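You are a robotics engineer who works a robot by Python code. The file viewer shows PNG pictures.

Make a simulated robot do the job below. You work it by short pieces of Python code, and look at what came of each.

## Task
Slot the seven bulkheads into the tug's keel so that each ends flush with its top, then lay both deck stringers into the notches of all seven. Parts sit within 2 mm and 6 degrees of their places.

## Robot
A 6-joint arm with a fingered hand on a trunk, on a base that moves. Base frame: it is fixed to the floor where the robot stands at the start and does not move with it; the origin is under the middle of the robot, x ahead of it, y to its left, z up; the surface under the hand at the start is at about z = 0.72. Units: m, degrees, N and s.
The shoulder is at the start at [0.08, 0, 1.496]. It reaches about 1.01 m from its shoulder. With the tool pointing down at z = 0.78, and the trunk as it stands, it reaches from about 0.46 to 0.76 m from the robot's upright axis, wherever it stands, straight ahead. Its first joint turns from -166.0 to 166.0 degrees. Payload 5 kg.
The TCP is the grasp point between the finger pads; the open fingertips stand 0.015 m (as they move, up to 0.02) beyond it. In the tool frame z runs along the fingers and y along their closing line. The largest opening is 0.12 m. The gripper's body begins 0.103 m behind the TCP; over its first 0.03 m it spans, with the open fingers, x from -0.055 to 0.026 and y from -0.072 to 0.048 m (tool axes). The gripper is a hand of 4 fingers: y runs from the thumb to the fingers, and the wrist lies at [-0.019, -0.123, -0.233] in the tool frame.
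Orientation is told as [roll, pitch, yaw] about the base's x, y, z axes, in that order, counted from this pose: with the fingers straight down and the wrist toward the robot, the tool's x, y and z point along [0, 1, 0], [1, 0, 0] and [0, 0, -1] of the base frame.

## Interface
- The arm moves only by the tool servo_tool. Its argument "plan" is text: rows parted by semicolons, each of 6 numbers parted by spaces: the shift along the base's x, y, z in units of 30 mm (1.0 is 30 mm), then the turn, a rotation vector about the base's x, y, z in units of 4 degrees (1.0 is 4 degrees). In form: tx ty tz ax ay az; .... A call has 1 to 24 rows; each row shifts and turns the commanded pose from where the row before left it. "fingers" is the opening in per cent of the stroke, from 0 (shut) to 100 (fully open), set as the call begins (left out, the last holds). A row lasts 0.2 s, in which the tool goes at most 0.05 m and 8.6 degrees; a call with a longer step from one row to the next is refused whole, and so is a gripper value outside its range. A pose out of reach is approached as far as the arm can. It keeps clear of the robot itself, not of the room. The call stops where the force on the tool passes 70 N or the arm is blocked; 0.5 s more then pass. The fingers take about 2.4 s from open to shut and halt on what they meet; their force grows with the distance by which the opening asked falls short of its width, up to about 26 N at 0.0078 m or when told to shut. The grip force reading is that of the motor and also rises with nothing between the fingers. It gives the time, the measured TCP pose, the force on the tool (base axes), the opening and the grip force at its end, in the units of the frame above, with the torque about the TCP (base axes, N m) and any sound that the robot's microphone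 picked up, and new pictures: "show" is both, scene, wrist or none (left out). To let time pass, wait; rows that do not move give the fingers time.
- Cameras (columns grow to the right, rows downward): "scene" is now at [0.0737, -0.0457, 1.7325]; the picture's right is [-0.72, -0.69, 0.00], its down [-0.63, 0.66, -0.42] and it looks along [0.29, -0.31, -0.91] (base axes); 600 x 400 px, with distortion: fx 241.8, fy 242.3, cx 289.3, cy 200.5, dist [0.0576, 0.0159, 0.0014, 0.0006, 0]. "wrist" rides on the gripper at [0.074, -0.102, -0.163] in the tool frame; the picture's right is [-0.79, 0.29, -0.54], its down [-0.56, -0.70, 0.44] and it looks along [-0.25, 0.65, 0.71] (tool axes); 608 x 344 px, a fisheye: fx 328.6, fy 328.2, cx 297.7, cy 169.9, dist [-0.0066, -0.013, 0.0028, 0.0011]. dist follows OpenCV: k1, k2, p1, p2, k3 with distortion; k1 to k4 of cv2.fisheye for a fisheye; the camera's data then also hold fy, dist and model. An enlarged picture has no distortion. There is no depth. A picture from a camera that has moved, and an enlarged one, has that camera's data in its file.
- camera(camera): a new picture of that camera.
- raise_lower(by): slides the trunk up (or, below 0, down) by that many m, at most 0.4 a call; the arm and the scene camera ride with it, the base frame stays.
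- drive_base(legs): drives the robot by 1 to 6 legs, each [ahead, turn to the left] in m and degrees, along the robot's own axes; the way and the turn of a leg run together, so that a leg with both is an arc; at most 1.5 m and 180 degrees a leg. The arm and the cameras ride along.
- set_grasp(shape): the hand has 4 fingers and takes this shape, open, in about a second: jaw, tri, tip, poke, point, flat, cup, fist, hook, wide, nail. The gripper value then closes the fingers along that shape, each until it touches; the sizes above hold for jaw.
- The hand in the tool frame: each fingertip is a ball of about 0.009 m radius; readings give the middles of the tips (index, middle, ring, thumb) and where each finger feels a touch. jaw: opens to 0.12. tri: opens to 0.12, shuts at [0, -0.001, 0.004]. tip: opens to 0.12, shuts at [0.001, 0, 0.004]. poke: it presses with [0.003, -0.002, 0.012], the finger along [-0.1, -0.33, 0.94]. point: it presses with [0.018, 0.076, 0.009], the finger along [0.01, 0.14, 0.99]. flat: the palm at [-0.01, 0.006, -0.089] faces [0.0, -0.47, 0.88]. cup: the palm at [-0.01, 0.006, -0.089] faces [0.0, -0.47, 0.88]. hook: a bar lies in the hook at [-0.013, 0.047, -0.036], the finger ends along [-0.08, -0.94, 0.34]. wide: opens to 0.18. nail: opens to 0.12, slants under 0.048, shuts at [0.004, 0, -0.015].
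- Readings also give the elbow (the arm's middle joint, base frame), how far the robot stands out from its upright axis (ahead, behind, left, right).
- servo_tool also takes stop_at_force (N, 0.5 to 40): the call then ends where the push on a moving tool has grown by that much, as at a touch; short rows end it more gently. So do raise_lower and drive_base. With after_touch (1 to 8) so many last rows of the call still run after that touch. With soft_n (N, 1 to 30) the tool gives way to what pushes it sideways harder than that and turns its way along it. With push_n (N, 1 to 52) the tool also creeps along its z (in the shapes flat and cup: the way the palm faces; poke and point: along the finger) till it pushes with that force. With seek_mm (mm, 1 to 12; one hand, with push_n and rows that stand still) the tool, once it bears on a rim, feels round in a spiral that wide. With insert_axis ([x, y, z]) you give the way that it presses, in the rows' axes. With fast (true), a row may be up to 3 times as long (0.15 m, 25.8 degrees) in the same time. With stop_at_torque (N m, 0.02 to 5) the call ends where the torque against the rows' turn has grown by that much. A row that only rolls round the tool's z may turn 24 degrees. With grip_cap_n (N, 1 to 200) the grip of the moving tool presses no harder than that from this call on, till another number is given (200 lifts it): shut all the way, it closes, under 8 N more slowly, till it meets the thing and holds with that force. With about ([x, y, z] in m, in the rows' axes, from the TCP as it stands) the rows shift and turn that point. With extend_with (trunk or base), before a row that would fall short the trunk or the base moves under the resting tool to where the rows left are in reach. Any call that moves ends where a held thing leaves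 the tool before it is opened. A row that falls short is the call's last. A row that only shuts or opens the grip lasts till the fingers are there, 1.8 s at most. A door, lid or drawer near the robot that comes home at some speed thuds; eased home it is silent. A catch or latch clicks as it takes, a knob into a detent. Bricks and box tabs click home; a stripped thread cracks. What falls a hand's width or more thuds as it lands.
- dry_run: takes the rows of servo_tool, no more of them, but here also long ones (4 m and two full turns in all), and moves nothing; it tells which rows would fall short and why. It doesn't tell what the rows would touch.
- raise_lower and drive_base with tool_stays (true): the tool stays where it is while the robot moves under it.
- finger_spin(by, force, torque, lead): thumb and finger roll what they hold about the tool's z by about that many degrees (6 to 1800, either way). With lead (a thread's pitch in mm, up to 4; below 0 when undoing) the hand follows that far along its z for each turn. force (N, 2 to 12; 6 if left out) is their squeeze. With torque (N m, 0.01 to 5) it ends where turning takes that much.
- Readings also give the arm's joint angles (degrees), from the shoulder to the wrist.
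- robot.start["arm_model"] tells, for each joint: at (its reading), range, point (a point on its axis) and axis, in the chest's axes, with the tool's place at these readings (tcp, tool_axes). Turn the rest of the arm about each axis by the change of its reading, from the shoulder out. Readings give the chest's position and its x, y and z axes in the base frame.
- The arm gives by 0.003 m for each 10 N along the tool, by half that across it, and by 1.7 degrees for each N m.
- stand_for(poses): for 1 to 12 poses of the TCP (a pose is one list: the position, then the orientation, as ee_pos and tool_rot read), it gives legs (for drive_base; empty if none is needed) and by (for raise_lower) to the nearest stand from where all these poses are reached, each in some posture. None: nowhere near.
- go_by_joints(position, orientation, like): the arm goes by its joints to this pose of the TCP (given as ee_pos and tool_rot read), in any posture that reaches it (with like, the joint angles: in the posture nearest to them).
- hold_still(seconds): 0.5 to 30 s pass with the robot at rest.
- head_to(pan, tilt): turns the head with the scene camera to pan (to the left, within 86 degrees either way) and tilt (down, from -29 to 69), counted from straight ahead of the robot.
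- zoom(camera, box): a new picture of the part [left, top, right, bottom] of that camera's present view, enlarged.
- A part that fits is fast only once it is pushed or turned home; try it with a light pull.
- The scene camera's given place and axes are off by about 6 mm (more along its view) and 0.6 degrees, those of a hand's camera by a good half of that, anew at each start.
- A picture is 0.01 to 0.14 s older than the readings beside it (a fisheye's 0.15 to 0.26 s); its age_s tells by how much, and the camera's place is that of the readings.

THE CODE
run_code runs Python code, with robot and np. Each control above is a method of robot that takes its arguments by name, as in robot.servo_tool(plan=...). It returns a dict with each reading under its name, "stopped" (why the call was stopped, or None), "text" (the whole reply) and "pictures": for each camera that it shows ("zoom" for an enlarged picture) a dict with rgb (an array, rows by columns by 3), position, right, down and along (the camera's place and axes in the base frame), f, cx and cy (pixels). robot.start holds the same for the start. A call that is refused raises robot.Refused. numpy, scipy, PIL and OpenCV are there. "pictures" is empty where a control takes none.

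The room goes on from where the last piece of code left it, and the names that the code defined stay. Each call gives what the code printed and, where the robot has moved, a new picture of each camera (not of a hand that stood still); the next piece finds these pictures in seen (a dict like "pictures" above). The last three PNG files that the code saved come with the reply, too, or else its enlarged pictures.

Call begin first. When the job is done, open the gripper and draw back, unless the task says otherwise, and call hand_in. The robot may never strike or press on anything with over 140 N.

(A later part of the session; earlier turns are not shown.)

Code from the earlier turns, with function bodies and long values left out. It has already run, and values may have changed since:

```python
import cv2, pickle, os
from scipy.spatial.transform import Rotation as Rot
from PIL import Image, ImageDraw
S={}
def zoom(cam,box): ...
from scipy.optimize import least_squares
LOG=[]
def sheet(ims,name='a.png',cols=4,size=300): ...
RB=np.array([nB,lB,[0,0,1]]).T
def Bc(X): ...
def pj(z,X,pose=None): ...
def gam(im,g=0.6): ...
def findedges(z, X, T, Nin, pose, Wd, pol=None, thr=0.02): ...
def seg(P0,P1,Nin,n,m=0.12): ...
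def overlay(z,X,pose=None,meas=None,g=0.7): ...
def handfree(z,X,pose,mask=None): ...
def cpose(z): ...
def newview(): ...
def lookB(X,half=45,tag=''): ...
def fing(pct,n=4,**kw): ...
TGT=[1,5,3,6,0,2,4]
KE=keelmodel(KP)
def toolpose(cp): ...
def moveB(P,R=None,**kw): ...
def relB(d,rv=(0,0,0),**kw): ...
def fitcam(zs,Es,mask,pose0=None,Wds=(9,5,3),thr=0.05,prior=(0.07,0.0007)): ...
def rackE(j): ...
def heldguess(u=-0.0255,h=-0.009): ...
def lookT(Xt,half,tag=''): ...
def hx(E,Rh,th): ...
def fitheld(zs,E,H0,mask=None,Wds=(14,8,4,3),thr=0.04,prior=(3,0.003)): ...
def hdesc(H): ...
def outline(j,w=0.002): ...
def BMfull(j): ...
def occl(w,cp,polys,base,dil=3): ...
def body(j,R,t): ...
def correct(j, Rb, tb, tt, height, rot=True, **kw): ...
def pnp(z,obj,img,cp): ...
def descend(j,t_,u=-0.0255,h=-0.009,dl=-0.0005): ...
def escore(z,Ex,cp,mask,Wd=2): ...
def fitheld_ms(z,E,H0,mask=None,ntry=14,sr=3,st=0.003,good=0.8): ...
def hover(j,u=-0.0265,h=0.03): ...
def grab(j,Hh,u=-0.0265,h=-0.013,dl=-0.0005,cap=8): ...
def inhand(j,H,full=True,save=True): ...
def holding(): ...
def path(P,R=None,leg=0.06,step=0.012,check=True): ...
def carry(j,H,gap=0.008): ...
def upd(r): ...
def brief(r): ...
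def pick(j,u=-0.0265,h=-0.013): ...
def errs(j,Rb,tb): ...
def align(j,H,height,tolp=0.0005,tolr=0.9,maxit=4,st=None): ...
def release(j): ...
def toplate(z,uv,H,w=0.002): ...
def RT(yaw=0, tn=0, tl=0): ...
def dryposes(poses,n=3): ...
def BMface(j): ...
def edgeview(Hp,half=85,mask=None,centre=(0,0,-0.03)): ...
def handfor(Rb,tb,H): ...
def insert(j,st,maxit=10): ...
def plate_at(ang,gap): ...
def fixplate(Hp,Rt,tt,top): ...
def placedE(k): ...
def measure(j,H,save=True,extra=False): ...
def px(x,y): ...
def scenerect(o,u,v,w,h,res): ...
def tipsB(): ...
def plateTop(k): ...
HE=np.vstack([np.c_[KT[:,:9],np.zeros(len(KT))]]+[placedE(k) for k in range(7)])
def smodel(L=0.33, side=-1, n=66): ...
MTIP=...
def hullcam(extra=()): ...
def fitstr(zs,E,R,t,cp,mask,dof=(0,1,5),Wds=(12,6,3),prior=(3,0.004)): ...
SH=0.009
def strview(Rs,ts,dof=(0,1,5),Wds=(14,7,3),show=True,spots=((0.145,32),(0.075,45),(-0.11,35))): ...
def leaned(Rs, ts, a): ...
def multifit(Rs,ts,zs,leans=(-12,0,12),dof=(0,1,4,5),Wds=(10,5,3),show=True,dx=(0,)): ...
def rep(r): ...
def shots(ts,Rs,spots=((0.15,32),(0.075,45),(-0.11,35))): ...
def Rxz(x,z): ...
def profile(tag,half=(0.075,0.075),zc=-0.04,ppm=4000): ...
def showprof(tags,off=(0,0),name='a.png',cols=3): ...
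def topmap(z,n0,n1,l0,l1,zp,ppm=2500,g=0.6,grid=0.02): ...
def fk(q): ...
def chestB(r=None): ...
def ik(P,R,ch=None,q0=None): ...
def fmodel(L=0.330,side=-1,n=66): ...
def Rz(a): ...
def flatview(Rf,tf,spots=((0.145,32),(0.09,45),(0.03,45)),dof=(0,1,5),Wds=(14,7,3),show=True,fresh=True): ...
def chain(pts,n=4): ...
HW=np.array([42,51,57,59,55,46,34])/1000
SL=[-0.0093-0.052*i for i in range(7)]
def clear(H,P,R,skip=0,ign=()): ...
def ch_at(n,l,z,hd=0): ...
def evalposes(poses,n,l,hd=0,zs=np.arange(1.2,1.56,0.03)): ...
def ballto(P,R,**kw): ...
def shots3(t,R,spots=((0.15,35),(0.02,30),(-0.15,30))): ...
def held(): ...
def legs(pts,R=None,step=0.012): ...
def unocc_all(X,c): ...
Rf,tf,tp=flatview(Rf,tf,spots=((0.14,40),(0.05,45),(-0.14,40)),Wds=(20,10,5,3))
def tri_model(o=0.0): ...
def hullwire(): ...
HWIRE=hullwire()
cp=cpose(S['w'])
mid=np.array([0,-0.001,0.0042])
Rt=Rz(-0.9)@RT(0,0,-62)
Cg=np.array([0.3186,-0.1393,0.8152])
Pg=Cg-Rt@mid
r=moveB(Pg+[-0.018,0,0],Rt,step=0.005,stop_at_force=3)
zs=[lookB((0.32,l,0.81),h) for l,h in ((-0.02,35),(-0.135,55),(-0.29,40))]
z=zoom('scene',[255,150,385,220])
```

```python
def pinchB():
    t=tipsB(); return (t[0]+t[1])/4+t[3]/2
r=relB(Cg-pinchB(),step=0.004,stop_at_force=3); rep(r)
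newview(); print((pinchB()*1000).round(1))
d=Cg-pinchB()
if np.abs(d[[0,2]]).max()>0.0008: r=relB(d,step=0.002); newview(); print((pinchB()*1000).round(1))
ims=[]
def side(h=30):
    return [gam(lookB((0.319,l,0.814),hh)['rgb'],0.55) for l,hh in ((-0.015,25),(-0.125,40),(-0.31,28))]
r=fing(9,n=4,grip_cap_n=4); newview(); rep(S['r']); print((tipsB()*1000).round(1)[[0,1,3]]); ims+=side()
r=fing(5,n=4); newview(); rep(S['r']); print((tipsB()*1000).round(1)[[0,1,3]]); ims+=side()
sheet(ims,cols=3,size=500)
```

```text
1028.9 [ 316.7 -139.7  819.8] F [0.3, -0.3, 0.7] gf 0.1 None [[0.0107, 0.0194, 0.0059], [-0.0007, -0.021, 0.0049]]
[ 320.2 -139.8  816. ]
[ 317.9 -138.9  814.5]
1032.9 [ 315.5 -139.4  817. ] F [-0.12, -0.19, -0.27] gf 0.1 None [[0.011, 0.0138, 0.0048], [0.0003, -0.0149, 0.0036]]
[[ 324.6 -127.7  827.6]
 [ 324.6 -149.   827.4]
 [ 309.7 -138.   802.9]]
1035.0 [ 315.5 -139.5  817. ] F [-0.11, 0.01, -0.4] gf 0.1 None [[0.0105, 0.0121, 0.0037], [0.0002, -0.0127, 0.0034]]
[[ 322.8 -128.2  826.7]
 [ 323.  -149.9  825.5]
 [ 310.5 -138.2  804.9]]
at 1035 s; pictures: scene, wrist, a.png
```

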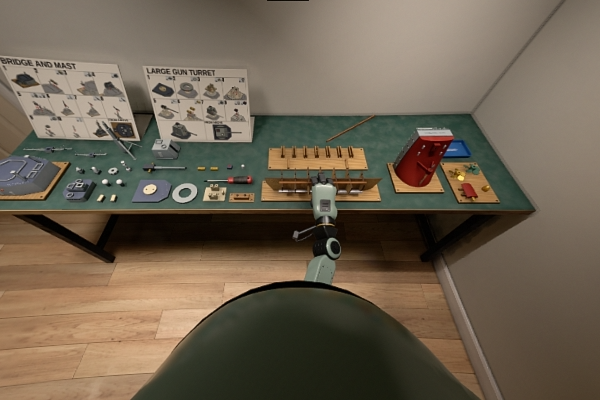

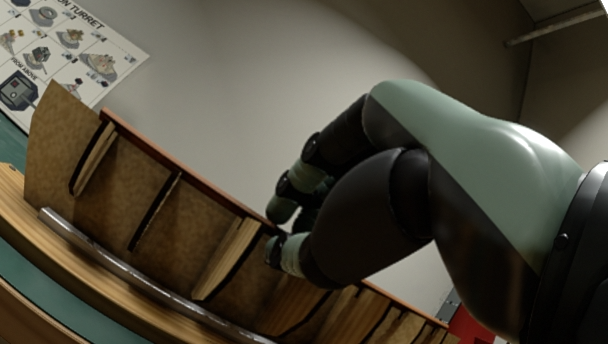

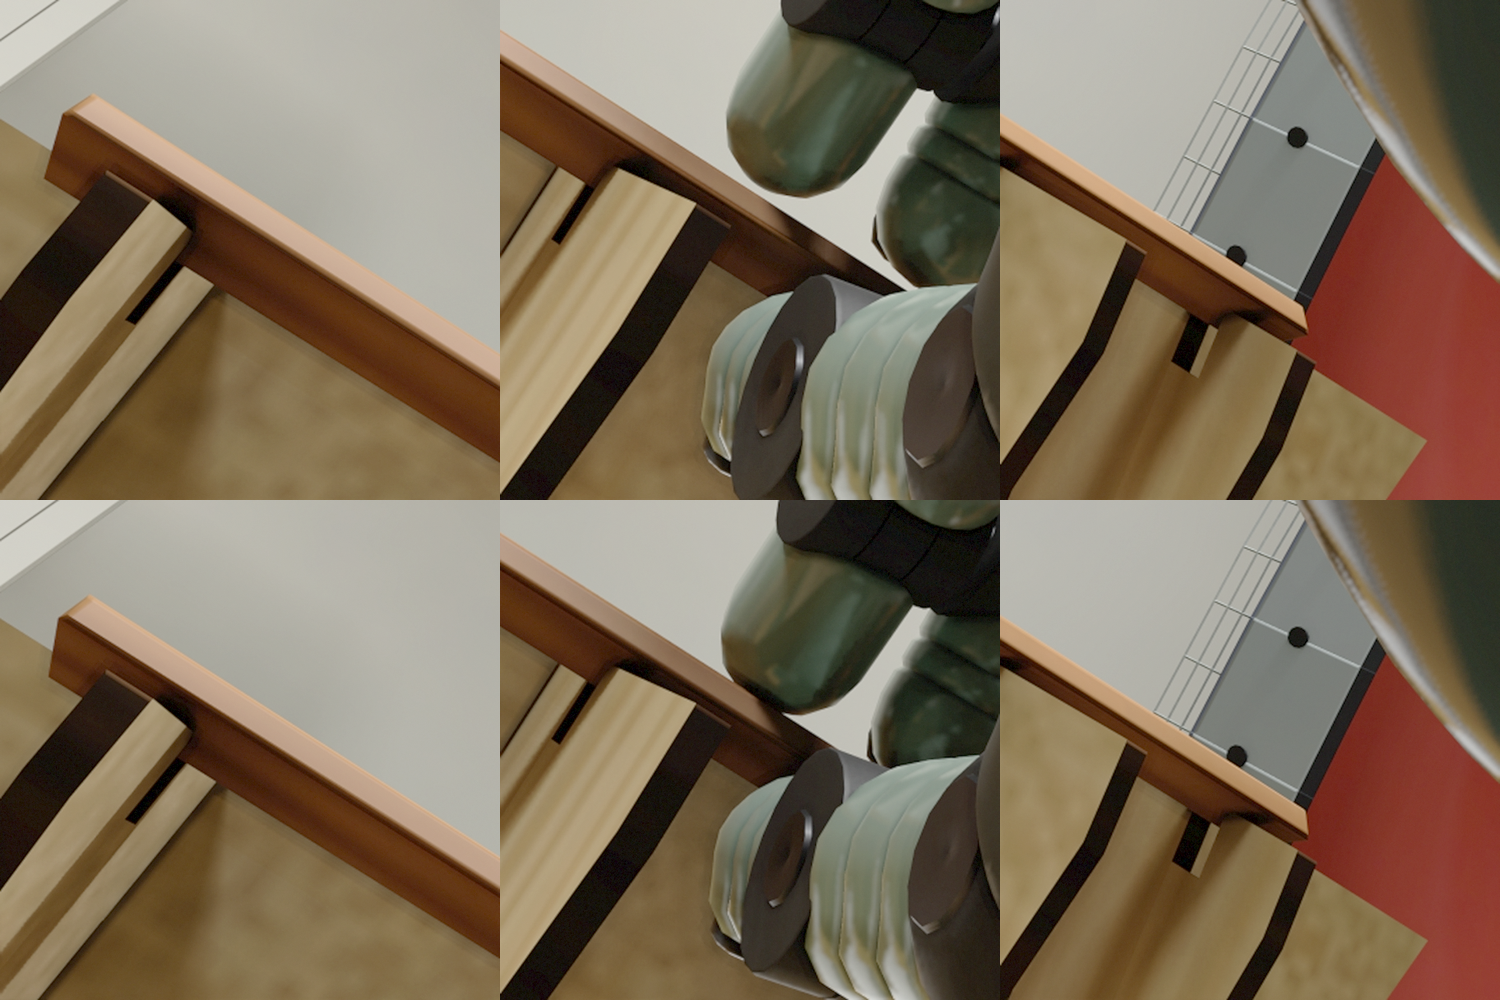

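```python
def boxedges(R,t,c,L=0.330,n=90,ne=5):
    # visible edges of the stringer, in its own frame (origin top centre)
    h=np.array([0.002,L/2,SH/2]); o=np.array([0,0,-SH/2]); cl=(c-t)@R-o; E=[]
    for ax in range(3):
        a,b=[k for k in range(3) if k!=ax]
        for sa in (-1,1):
            for sb in (-1,1):
                va=cl[a]*sa>h[a]; vb=cl[b]*sb>h[b]
                if not(va or vb): continue
                P0=np.zeros(3); P0[a]=sa*h[a]; P0[b]=sb*h[b]; P1=P0.copy(); P0[ax]=-h[ax]; P1[ax]=h[ax]
                N=np.zeros(3)
                if va: N[b]=-sb
                else: N[a]=-sa
                E.append(seg(P0+o,P1+o,N,n if ax==1 else ne,0.01 if ax==1 else 0.2))
    return np.vstack(E)
def plate_poly(i):
    k=[k for k in range(7) if TGT[k]==i][0]; return (outline(k)[:,[0,2]]*1000).astype(np.float32)
PP=[plate_poly(i) for i in range(7)]
def visible(X,c,margin=0.0012):
    ok=np.ones(len(X),bool)
    for i in range(7):
        for w in (-0.0035,0,0.0035):
            l=SL[i]+w; s_=(l-c[1])/(X[:,1]-c[1]+1e-12); Q=c+(X-c)*s_[:,None]
            for j in np.nonzero((s_>0)&(s_<1.0)&ok&(Q[:,2]<0.8125))[0]:
                if cv2.pointPolygonTest(PP[i],(float((Q[j,0]-0.3436)*1000),float((Q[j,2]-0.811)*1000)),True)>-margin*1000: ok[j]=False
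    s_=(0.3436-c[0])/(X[:,0]-c[0]+1e-12); Q=c+(X-c)*s_[:,None]
    return ok&~((s_>0)&(s_<1)&(Q[:,2]<0.812)&(Q[:,1]>-0.397)&(Q[:,1]<0.066))
def fit6(zs,R,t,cp,extra=None,Wds=(12,6,3),mask=None,pr=(0.003,0.003,0.003,2,8,2),thr=0.05):
    mask=MTIP if mask is None else mask
    E=boxedges(R,t,cp[1]); E=E[visible(hx(E,R,t)[:,:3],cp[1])]
    def P(x): return R@Rot.from_rotvec(x[3:]).as_matrix(),t+R@x[:3]
    x=np.zeros(6); prs=np.r_[pr[:3],np.radians(pr[3:])]
    for Wd in Wds:
        Ex=hx(E,*P(x)); M=[]
        for z in zs:
            ok,uv,nn,b_=findedges(z,Ex[:,:3],Ex[:,3:6],Ex[:,6:9],cp,Wd,None,thr); ok&=handfree(z,Ex[:,:3],cp,mask); M.append((z,np.nonzero(ok)[0],uv[ok],nn[ok]))
        def f(x):
            Rr,t_=P(x); X=E[:,:3]@Rr.T+t_
            return np.concatenate([np.sum((pj(z,X[ii],cp)-uv)*nn,1)/0.8 for z,ii,uv,nn in M if len(ii)]+[x/prs]+([extra(Rr,t_)] if extra else []))
        s=least_squares(f,x,x_scale=0.001,loss='soft_l1'); x=s.x
    return P(x),E,(len(s.fun),round(float(np.median(abs(s.fun))),2))
def lowedge(R,t,l):
    # lowest long edge at length position l -> (n,z)
    C=np.array([[sx*0.002,0,sz] for sx in(-1,1) for sz in(0,-SH)])@R.T+t; c=C[C[:,2].argmin()]; return (c+R[:,1]*(l-c[1])/R[1,1])[[0,2]]
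def report(R,t,cp=None):
    Rt_,tt=toolpose(cp or cpose(S['w'])); tips=np.array(S['r']['fingertips'])@Rt_.T+tt
    print(' roll,pitch,yaw',Rot.from_matrix(R).as_euler('yxz',degrees=True).round(2),'top',(t*1000).round(1),'low edge at 0,3,6:',[(lowedge(R,t,SL[i])*1000).round(1).tolist() for i in(0,3,6)],'\n tips(i,m,t)',(((tips[[0,1,3]]-t)@R)*1000).round(1).tolist())
def Ry(a): return Rot.from_euler('y',a,degrees=True).as_matrix()
zs=LOG[-3:]; cp=cpose(S['w']); best=None
for phi in (60,68,75):
  for zt in (0.8145,0.816,0.8175):
    R_=Rz(-0.5)@Ry(-phi); t_=np.array([0.3135,-0.1633,zt])
    (R_,t_),E,q=fit6(zs,R_,t_,cp,Wds=(16,8,4,3))
    if best is None or q[0]/(1+q[1])>best[0]: best=(q[0]/(1+q[1]),R_,t_,E,q)
_,Rs,ts,E,q=best; print(q); report(Rs,ts)
sheet([overlay(z,hx(E,Rs,ts)[:,:3],cp,g=0.55) for z in zs],cols=3,size=600)
z=zoom('scene',[255,160,385,210]); Image.fromarray(z['rgb']).resize((1400,int(1400*z['rgb'].shape[0]/z['rgb'].shape[1]))).save('c.png')
```

```text
(46, 0.22)
 roll,pitch,yaw [-47.    -0.06  -0.46] top [ 338.7 -163.5  816.4] low edge at 0,3,6: [[345.2, 808.7], [343.9, 808.8], [342.6, 809.0]] 
 tips(i,m,t) [[-3.5, 35.1, 18.8], [-4.2, 13.4, 17.8], [-27.7, 25.1, 12.9]]
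at 1035 s; pictures: a.png, c.png
```

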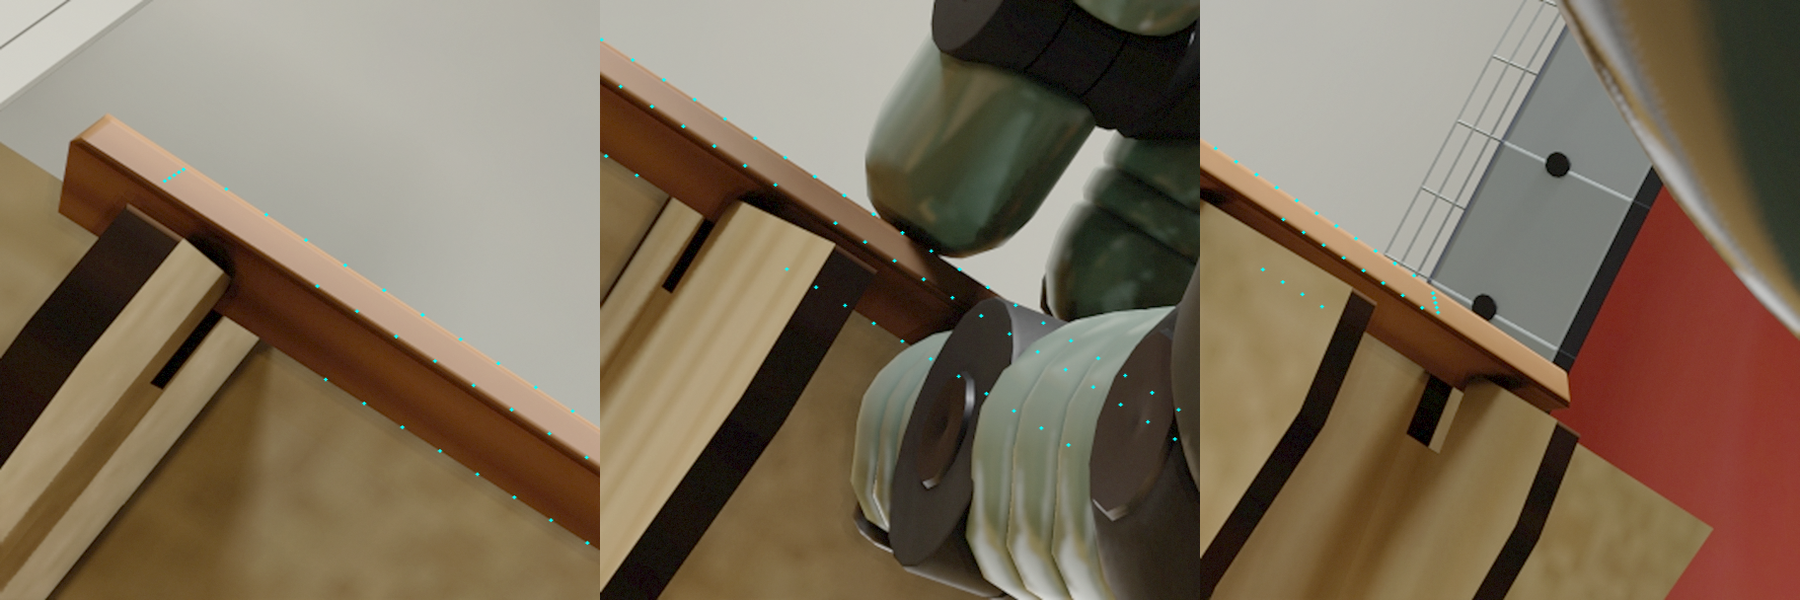

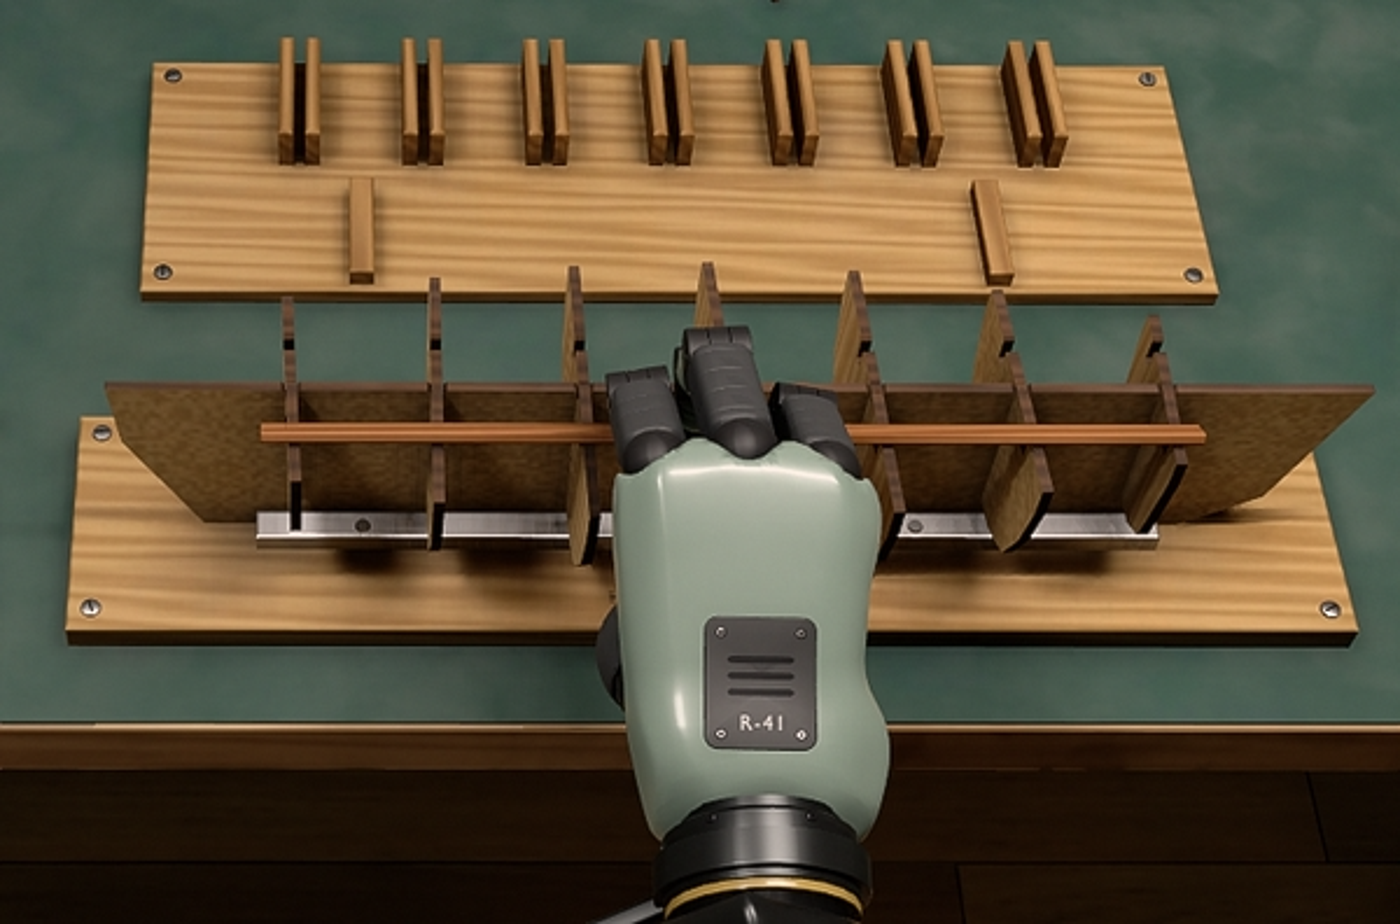

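```python
def fit6(zs,R,t,cp,extra=None,Wds=(12,6,3),mask=None,pr=(0.002,0.002,0.002,1,8,1),thr=0.05):
    mask=MTIP if mask is None else mask
    def P(x): return R@Rot.from_rotvec(x[3:]).as_matrix(),t+R@x[:3]
    x=np.zeros(6); prs=np.r_[pr[:3],np.radians(pr[3:])]
    E=boxedges(R,t,cp[1]); E=E[visible(hx(E,R,t)[:,:3],cp[1])]
    for Wd in Wds:
        Ex=hx(E,*P(x)); M=[]
        for z in zs:
            ok,uv,nn,b_=findedges(z,Ex[:,:3],Ex[:,3:6],Ex[:,6:9],cp,Wd,None,thr); ok&=handfree(z,Ex[:,:3],cp,mask); M.append((z,np.nonzero(ok)[0],uv[ok],nn[ok]))
        def e(x):
            Rr,t_=P(x); X=E[:,:3]@Rr.T+t_
            return np.concatenate([np.sum((pj(z,X[ii],cp)-uv)*nn,1) for z,ii,uv,nn in M if len(ii)]+[np.zeros(0)])
        def f(x):
            a=e(x)/1.5; a=np.sign(a)*np.sqrt(2*(np.sqrt(1+a*a)-1))
            return np.concatenate([a,x/prs]+([extra(*P(x))] if extra else []))
        s=least_squares(f,x,x_scale=0.001); x=s.x
    a=abs(e(x)); return P(x),E,(int((a<1.5).sum()),len(a),round(float(np.median(a)),2) if len(a) else 9)
def seated(phi,nA=0.3236,zA=0.809,l=-0.1633,yaw=0):
    R=Rz(yaw)@Ry(-phi); A=np.array([-0.002,0,-SH]); return R,np.array([nA,l,zA])-R@A
best=None
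for phi in (45,52,58):
  for zA in (0.8085,0.8095):
    (R_,t_),E,q=fit6(zs,*seated(phi,zA=zA),cp,Wds=(14,8,4,3),pr=(0.001,0.002,0.001,0.3,8,0.3))
    if best is None or q[0]>best[0]: best=(q[0],R_,t_,E,q)
_,Rs,ts,E,q=best; print(q); report(Rs,ts)
sheet([overlay(z,hx(E,Rs,ts)[:,:3],cp,g=0.55) for z in zs],cols=3,size=600)
```

```text
(44, 47, 0.28)
 roll,pitch,yaw [-52.55  -0.08   0.01] top [ 318.  -163.8  815.5] low edge at 0,3,6: [[323.9, 808.2], [324.0, 808.5], [324.0, 808.7]] 
 tips(i,m,t) [[11.8, 35.5, 3.0], [10.9, 13.8, 2.2], [-12.9, 25.6, -0.5]]
at 1035 s; pictures: a.png
```

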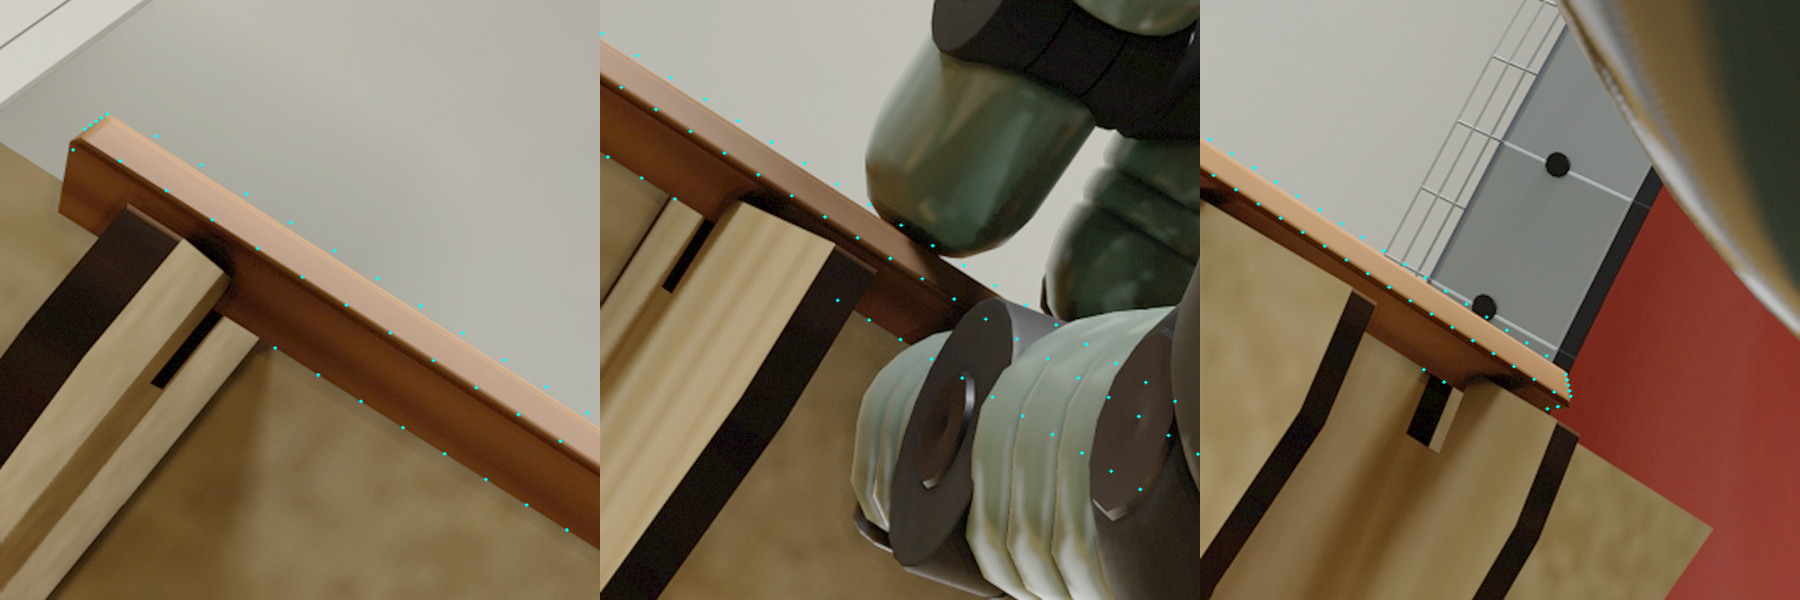

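```python
def thumbB(): return tipsB()[3]
r=relB([-0.005,0,0.003],step=0.002)
r=relB([0,0,0.005],step=0.002); newview(); print((thumbB()*1000).round(1))
ims=side()
for k in range(2):
    t_=thumbB(); r=relB([0.3075+0.002*k-t_[0],0,0.813-t_[2]],step=0.001); newview(); print((thumbB()*1000).round(1),S['r'].get('touch'),S['r']['mean force']); ims+=side()
sheet(ims,cols=3,size=450)
```

```text
[ 305.4 -138.7  813.8]
[ 307.2 -139.   812.9] None [-0.2, -0.19, 0.09]
[ 310.6 -138.9  813.4] None [-0.51, -0.15, -0.26]
at 1040 s; pictures: scene, wrist, a.png
```

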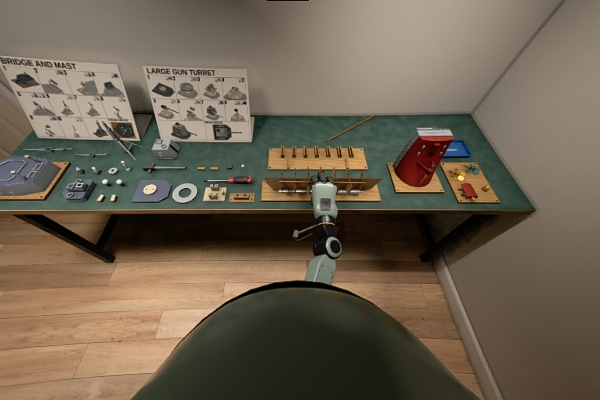

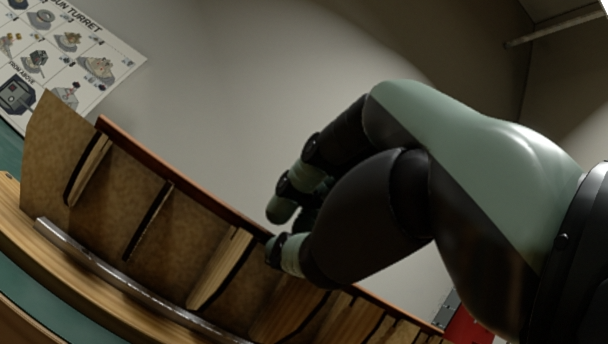

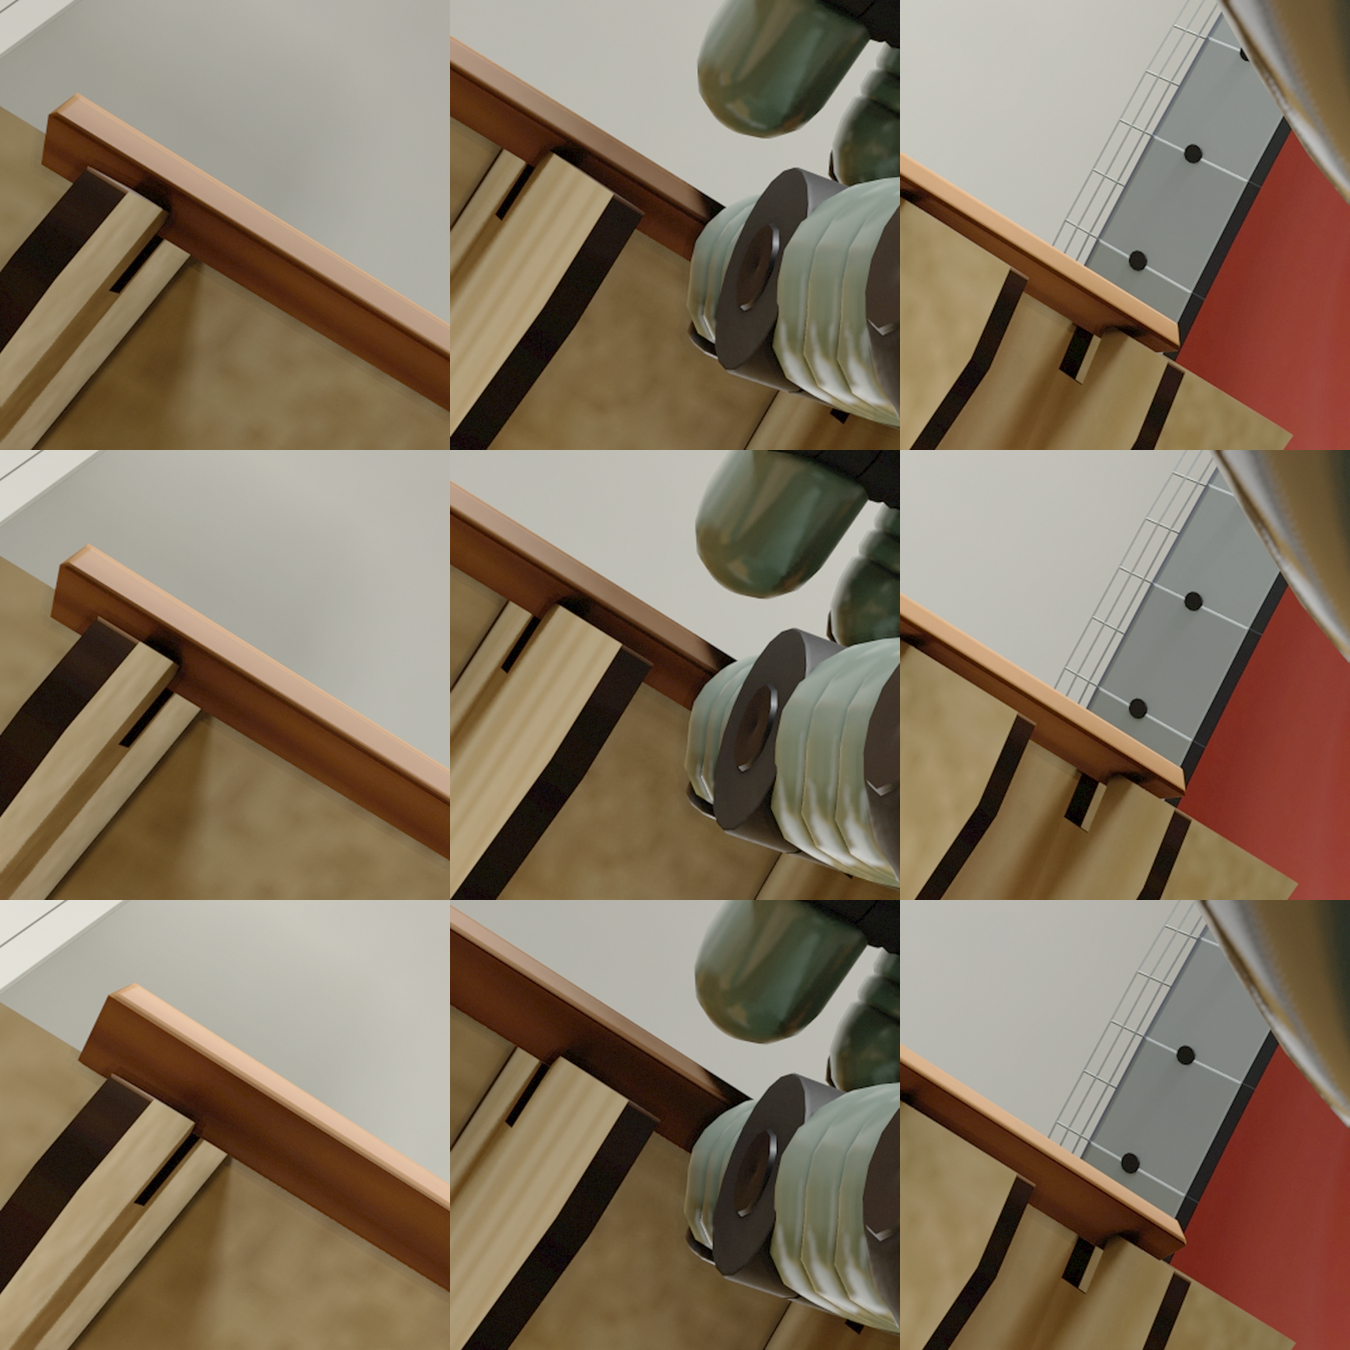

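```python
def fitlean(phis,zAs=(0.808,0.8095,0.811),nAs=(0.3236,),zs=None,show=True,l=-0.1638):
    zs=zs or LOG[-3:]; cp=cpose(S['w']); best=None
    for phi in phis:
      for zA in zAs:
       for nA in nAs:
        (R_,t_),E,q=fit6(zs,*seated(phi,nA=nA,zA=zA,l=l),cp,Wds=(14,8,4,3),pr=(0.0015,0.002,0.0015,0.5,8,0.5))
        if best is None or q[0]>best[0]: best=(q[0],R_,t_,E,q)
    _,R,t,E,q=best; print(q); report(R,t)
    if show: sheet([overlay(z,hx(E,R,t)[:,:3],cp,g=0.55) for z in zs],cols=3,size=600)
    return R,t
Rs,ts=fitlean((22,32))
z=zoom('scene',[255,160,385,210]); Image.fromarray(z['rgb']).resize((1400,int(1400*z['rgb'].shape[0]/z['rgb'].shape[1]))).save('c.png')
```

```text
(82, 85, 0.44)
 roll,pitch,yaw [-36.39   0.3   -0.02] top [ 319.9 -165.3  818.2] low edge at 0,3,6: [[323.7, 810.6], [323.6, 809.8], [323.6, 808.9]] 
 tips(i,m,t) [[11.5, 36.4, 11.0], [11.8, 14.7, 10.8], [-10.4, 26.3, 1.6]]
at 1040 s; pictures: a.png, c.png
```

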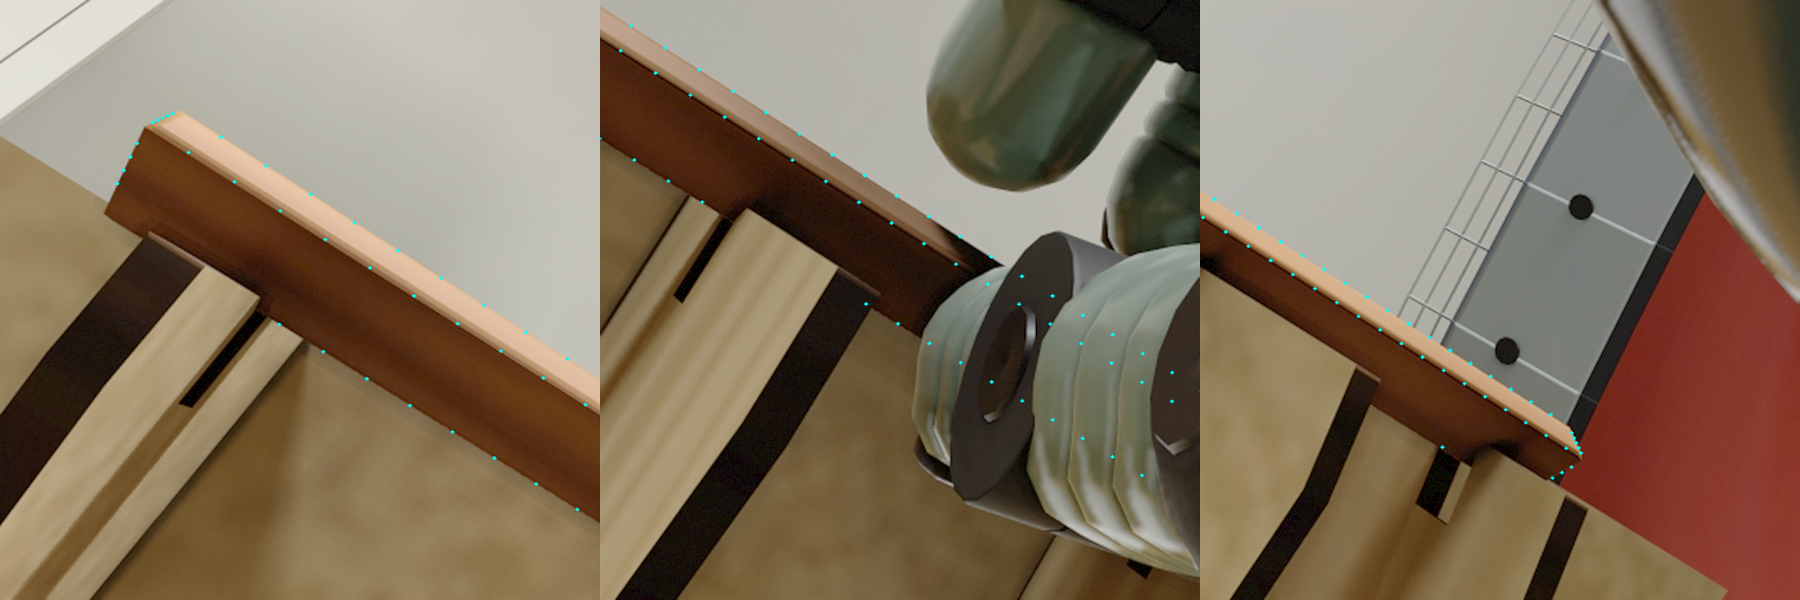

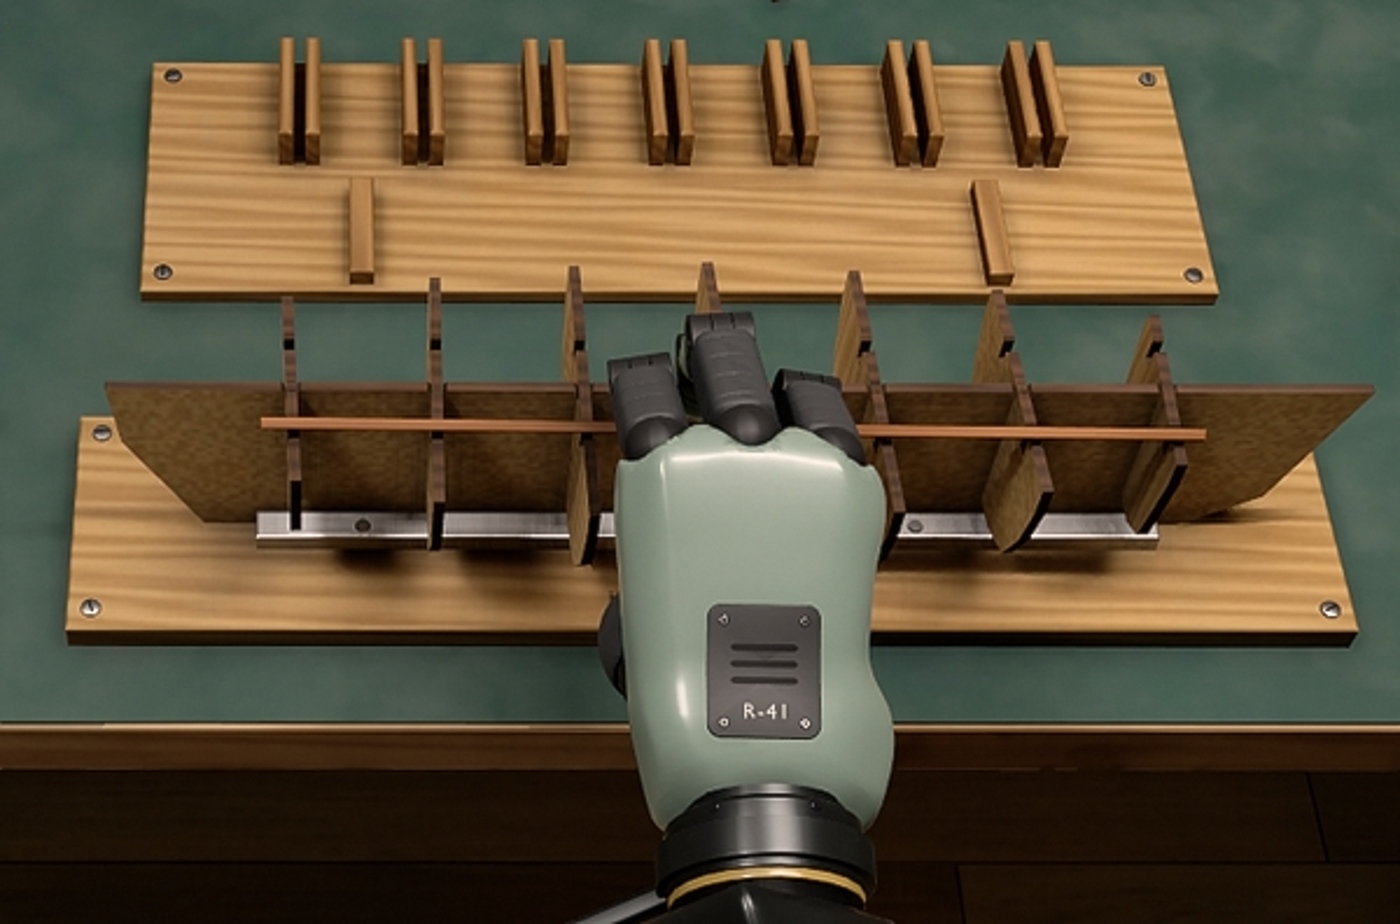

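```python
r=relB([-0.006,0,-0.001],step=0.001); newview(); print((thumbB()*1000).round(1))
ims=side(); Rs,ts=fitlean((40,50,58),zAs=(0.8085,0.8105),nAs=(0.324,0.326),l=-0.1645)
z=zoom('scene',[255,160,385,210]); Image.fromarray(z['rgb']).resize((1400,int(1400*z['rgb'].shape[0]/z['rgb'].shape[1]))).save('c.png')
```

```text
[ 304.6 -139.6  810.7]
(52, 55, 0.23)
 roll,pitch,yaw [-36.78  -0.13   0.02] top [ 318.7 -164.9  814.9] low edge at 0,3,6: [[322.4, 806.2], [322.5, 806.5], [322.5, 806.9]] 
 tips(i,m,t) [[8.3, 35.3, 14.5], [8.5, 13.6, 14.2], [-13.7, 25.3, 5.1]]
at 1043 s; pictures: scene, wrist, a.png, c.png
```

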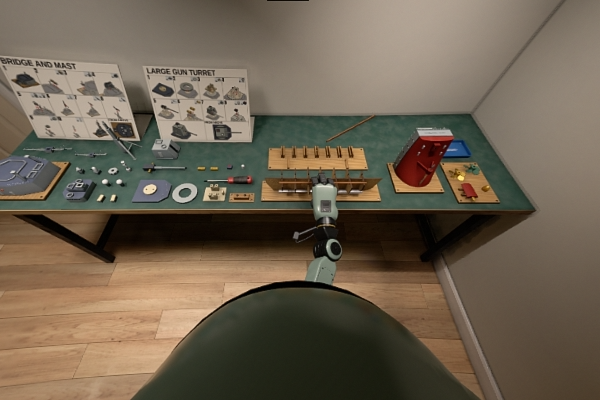

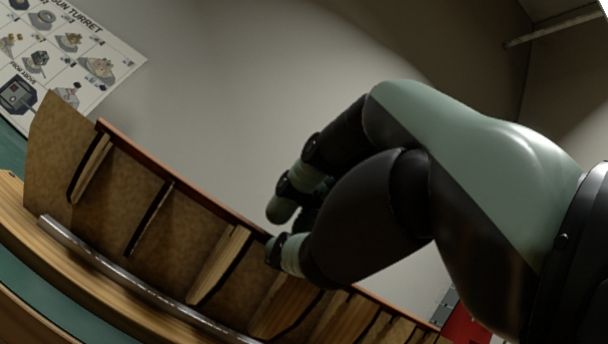

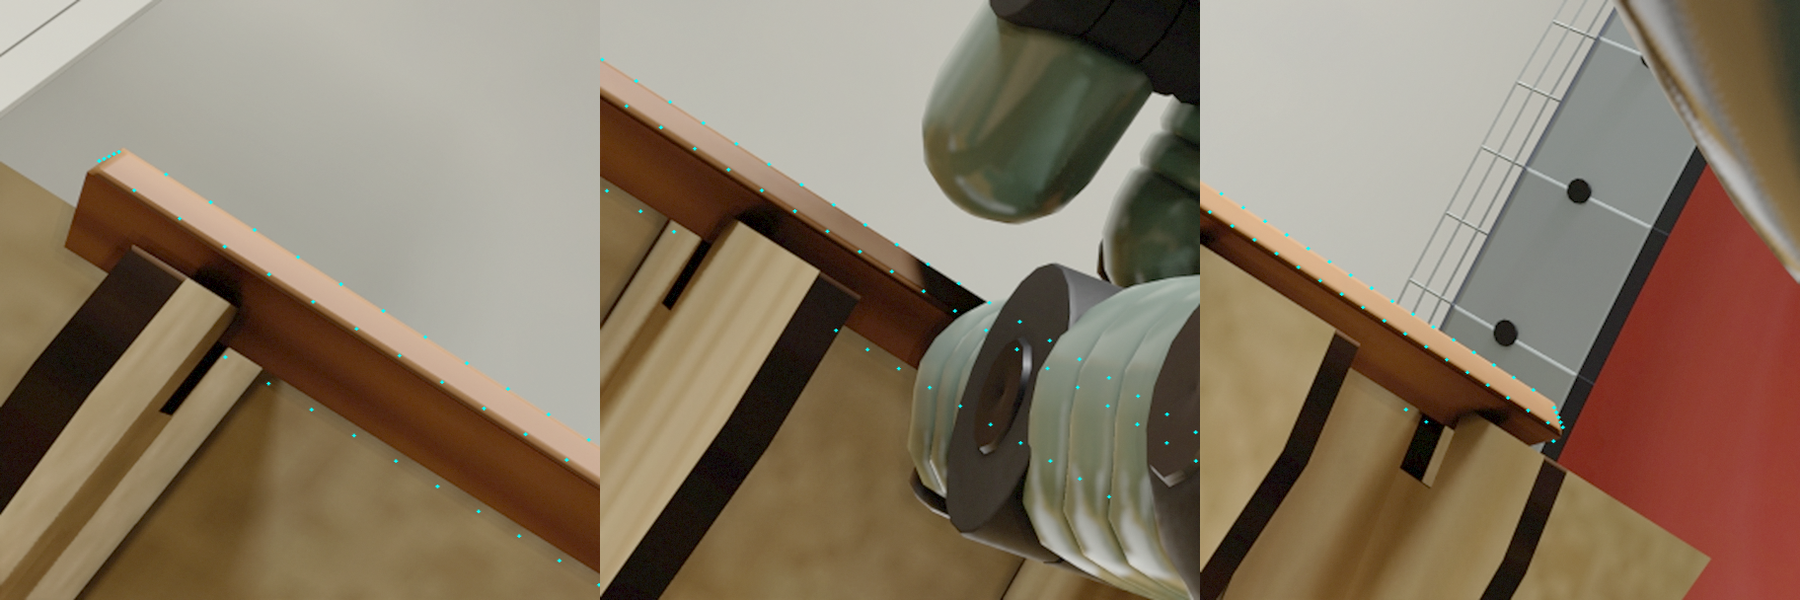

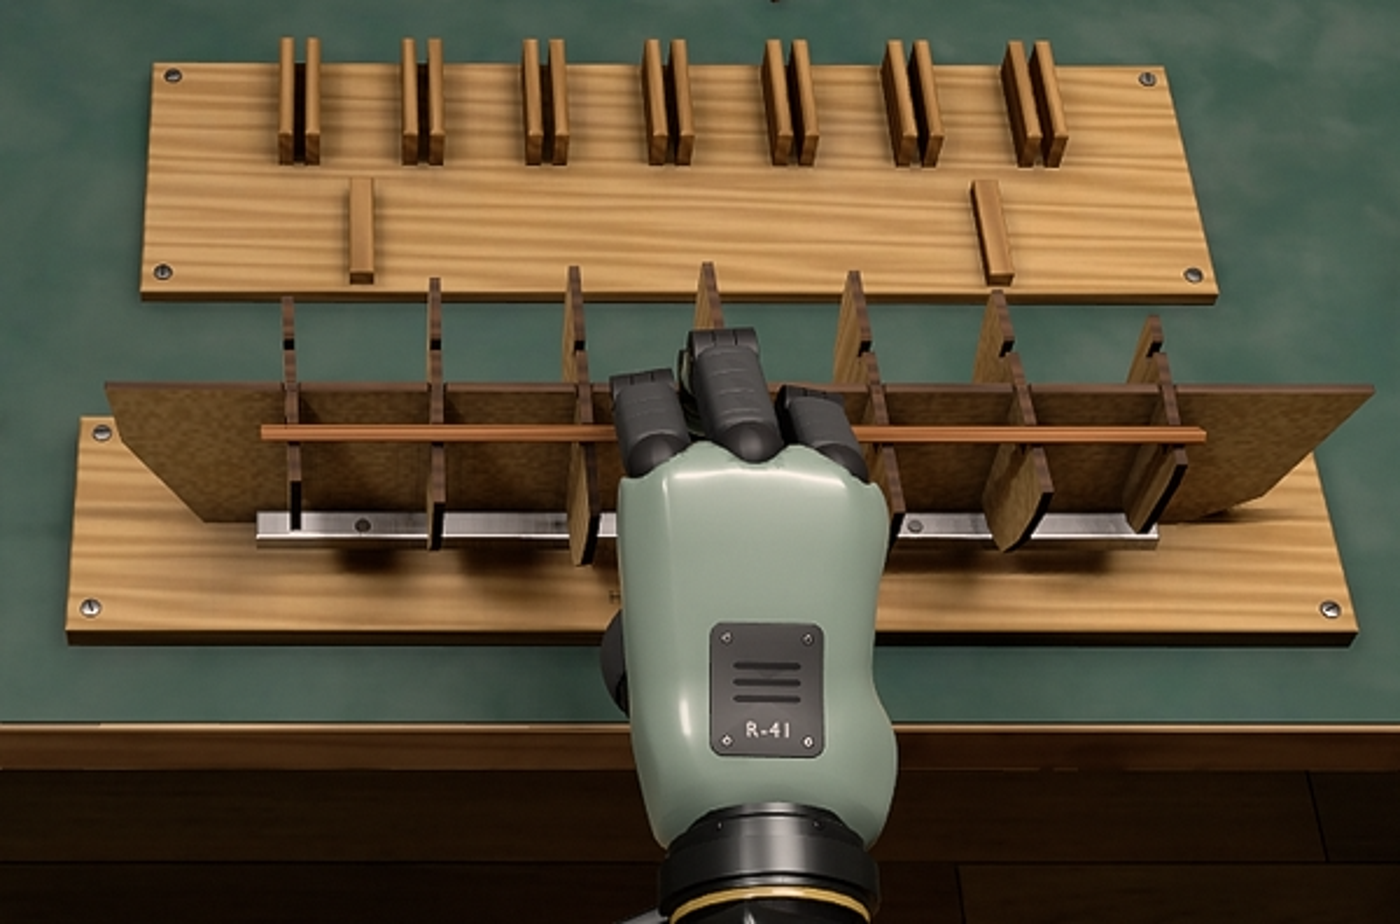

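```python
def gopinch(C,R,step=0.002,astep=2,**kw):
    t=np.array(S['r']['fingertips']); m=(t[0]+t[1])/4+t[3]/2
    off=pinchB()-(Bc(S['p'])+(RB.T@S['R'])@m)
    return moveB(np.array(C)-off-R@m,R,step=step,astep=astep,**kw)
r=fing(10,n=3); newview()
r=gopinch((0.3095,-0.1393,0.8245),RT(0,0,-46)); newview(); print((pinchB()*1000).round(1),r['joint angles'])
C=np.array([0.3210,-0.1393,0.8135])
r=gopinch(C+[-0.003,0,0.003],RT(0,0,-46),stop_at_force=3); newview(); print((pinchB()*1000).round(1))
r=gopinch(C,RT(0,0,-46),step=0.001,stop_at_force=3); newview(); print((pinchB()*1000).round(1),S['r'].get('touch'))
ims=side(); Rs,ts=fitlean((44,50),zAs=(0.8086,),nAs=(0.324,),l=-0.1645)
```

```text
[ 309.4 -138.3  825.7] [20.2, -3.7, 0.0, 102.3, 53.7, -25.9, -53.2]
[ 318.6 -139.9  817.5]
[ 320.8 -139.8  813.2] None
(46, 67, 0.73)
 roll,pitch,yaw [-46.84  -0.25  -0.92] top [ 320.1 -162.9  815.4] low edge at 0,3,6: [[327.8, 807.1], [325.3, 807.8], [322.8, 808.5]] 
 tips(i,m,t) [[14.1, 34.6, -2.2], [14.5, 12.4, -3.0], [-16.8, 22.6, -0.7]]
at 1051 s; pictures: scene, wrist, a.png
```

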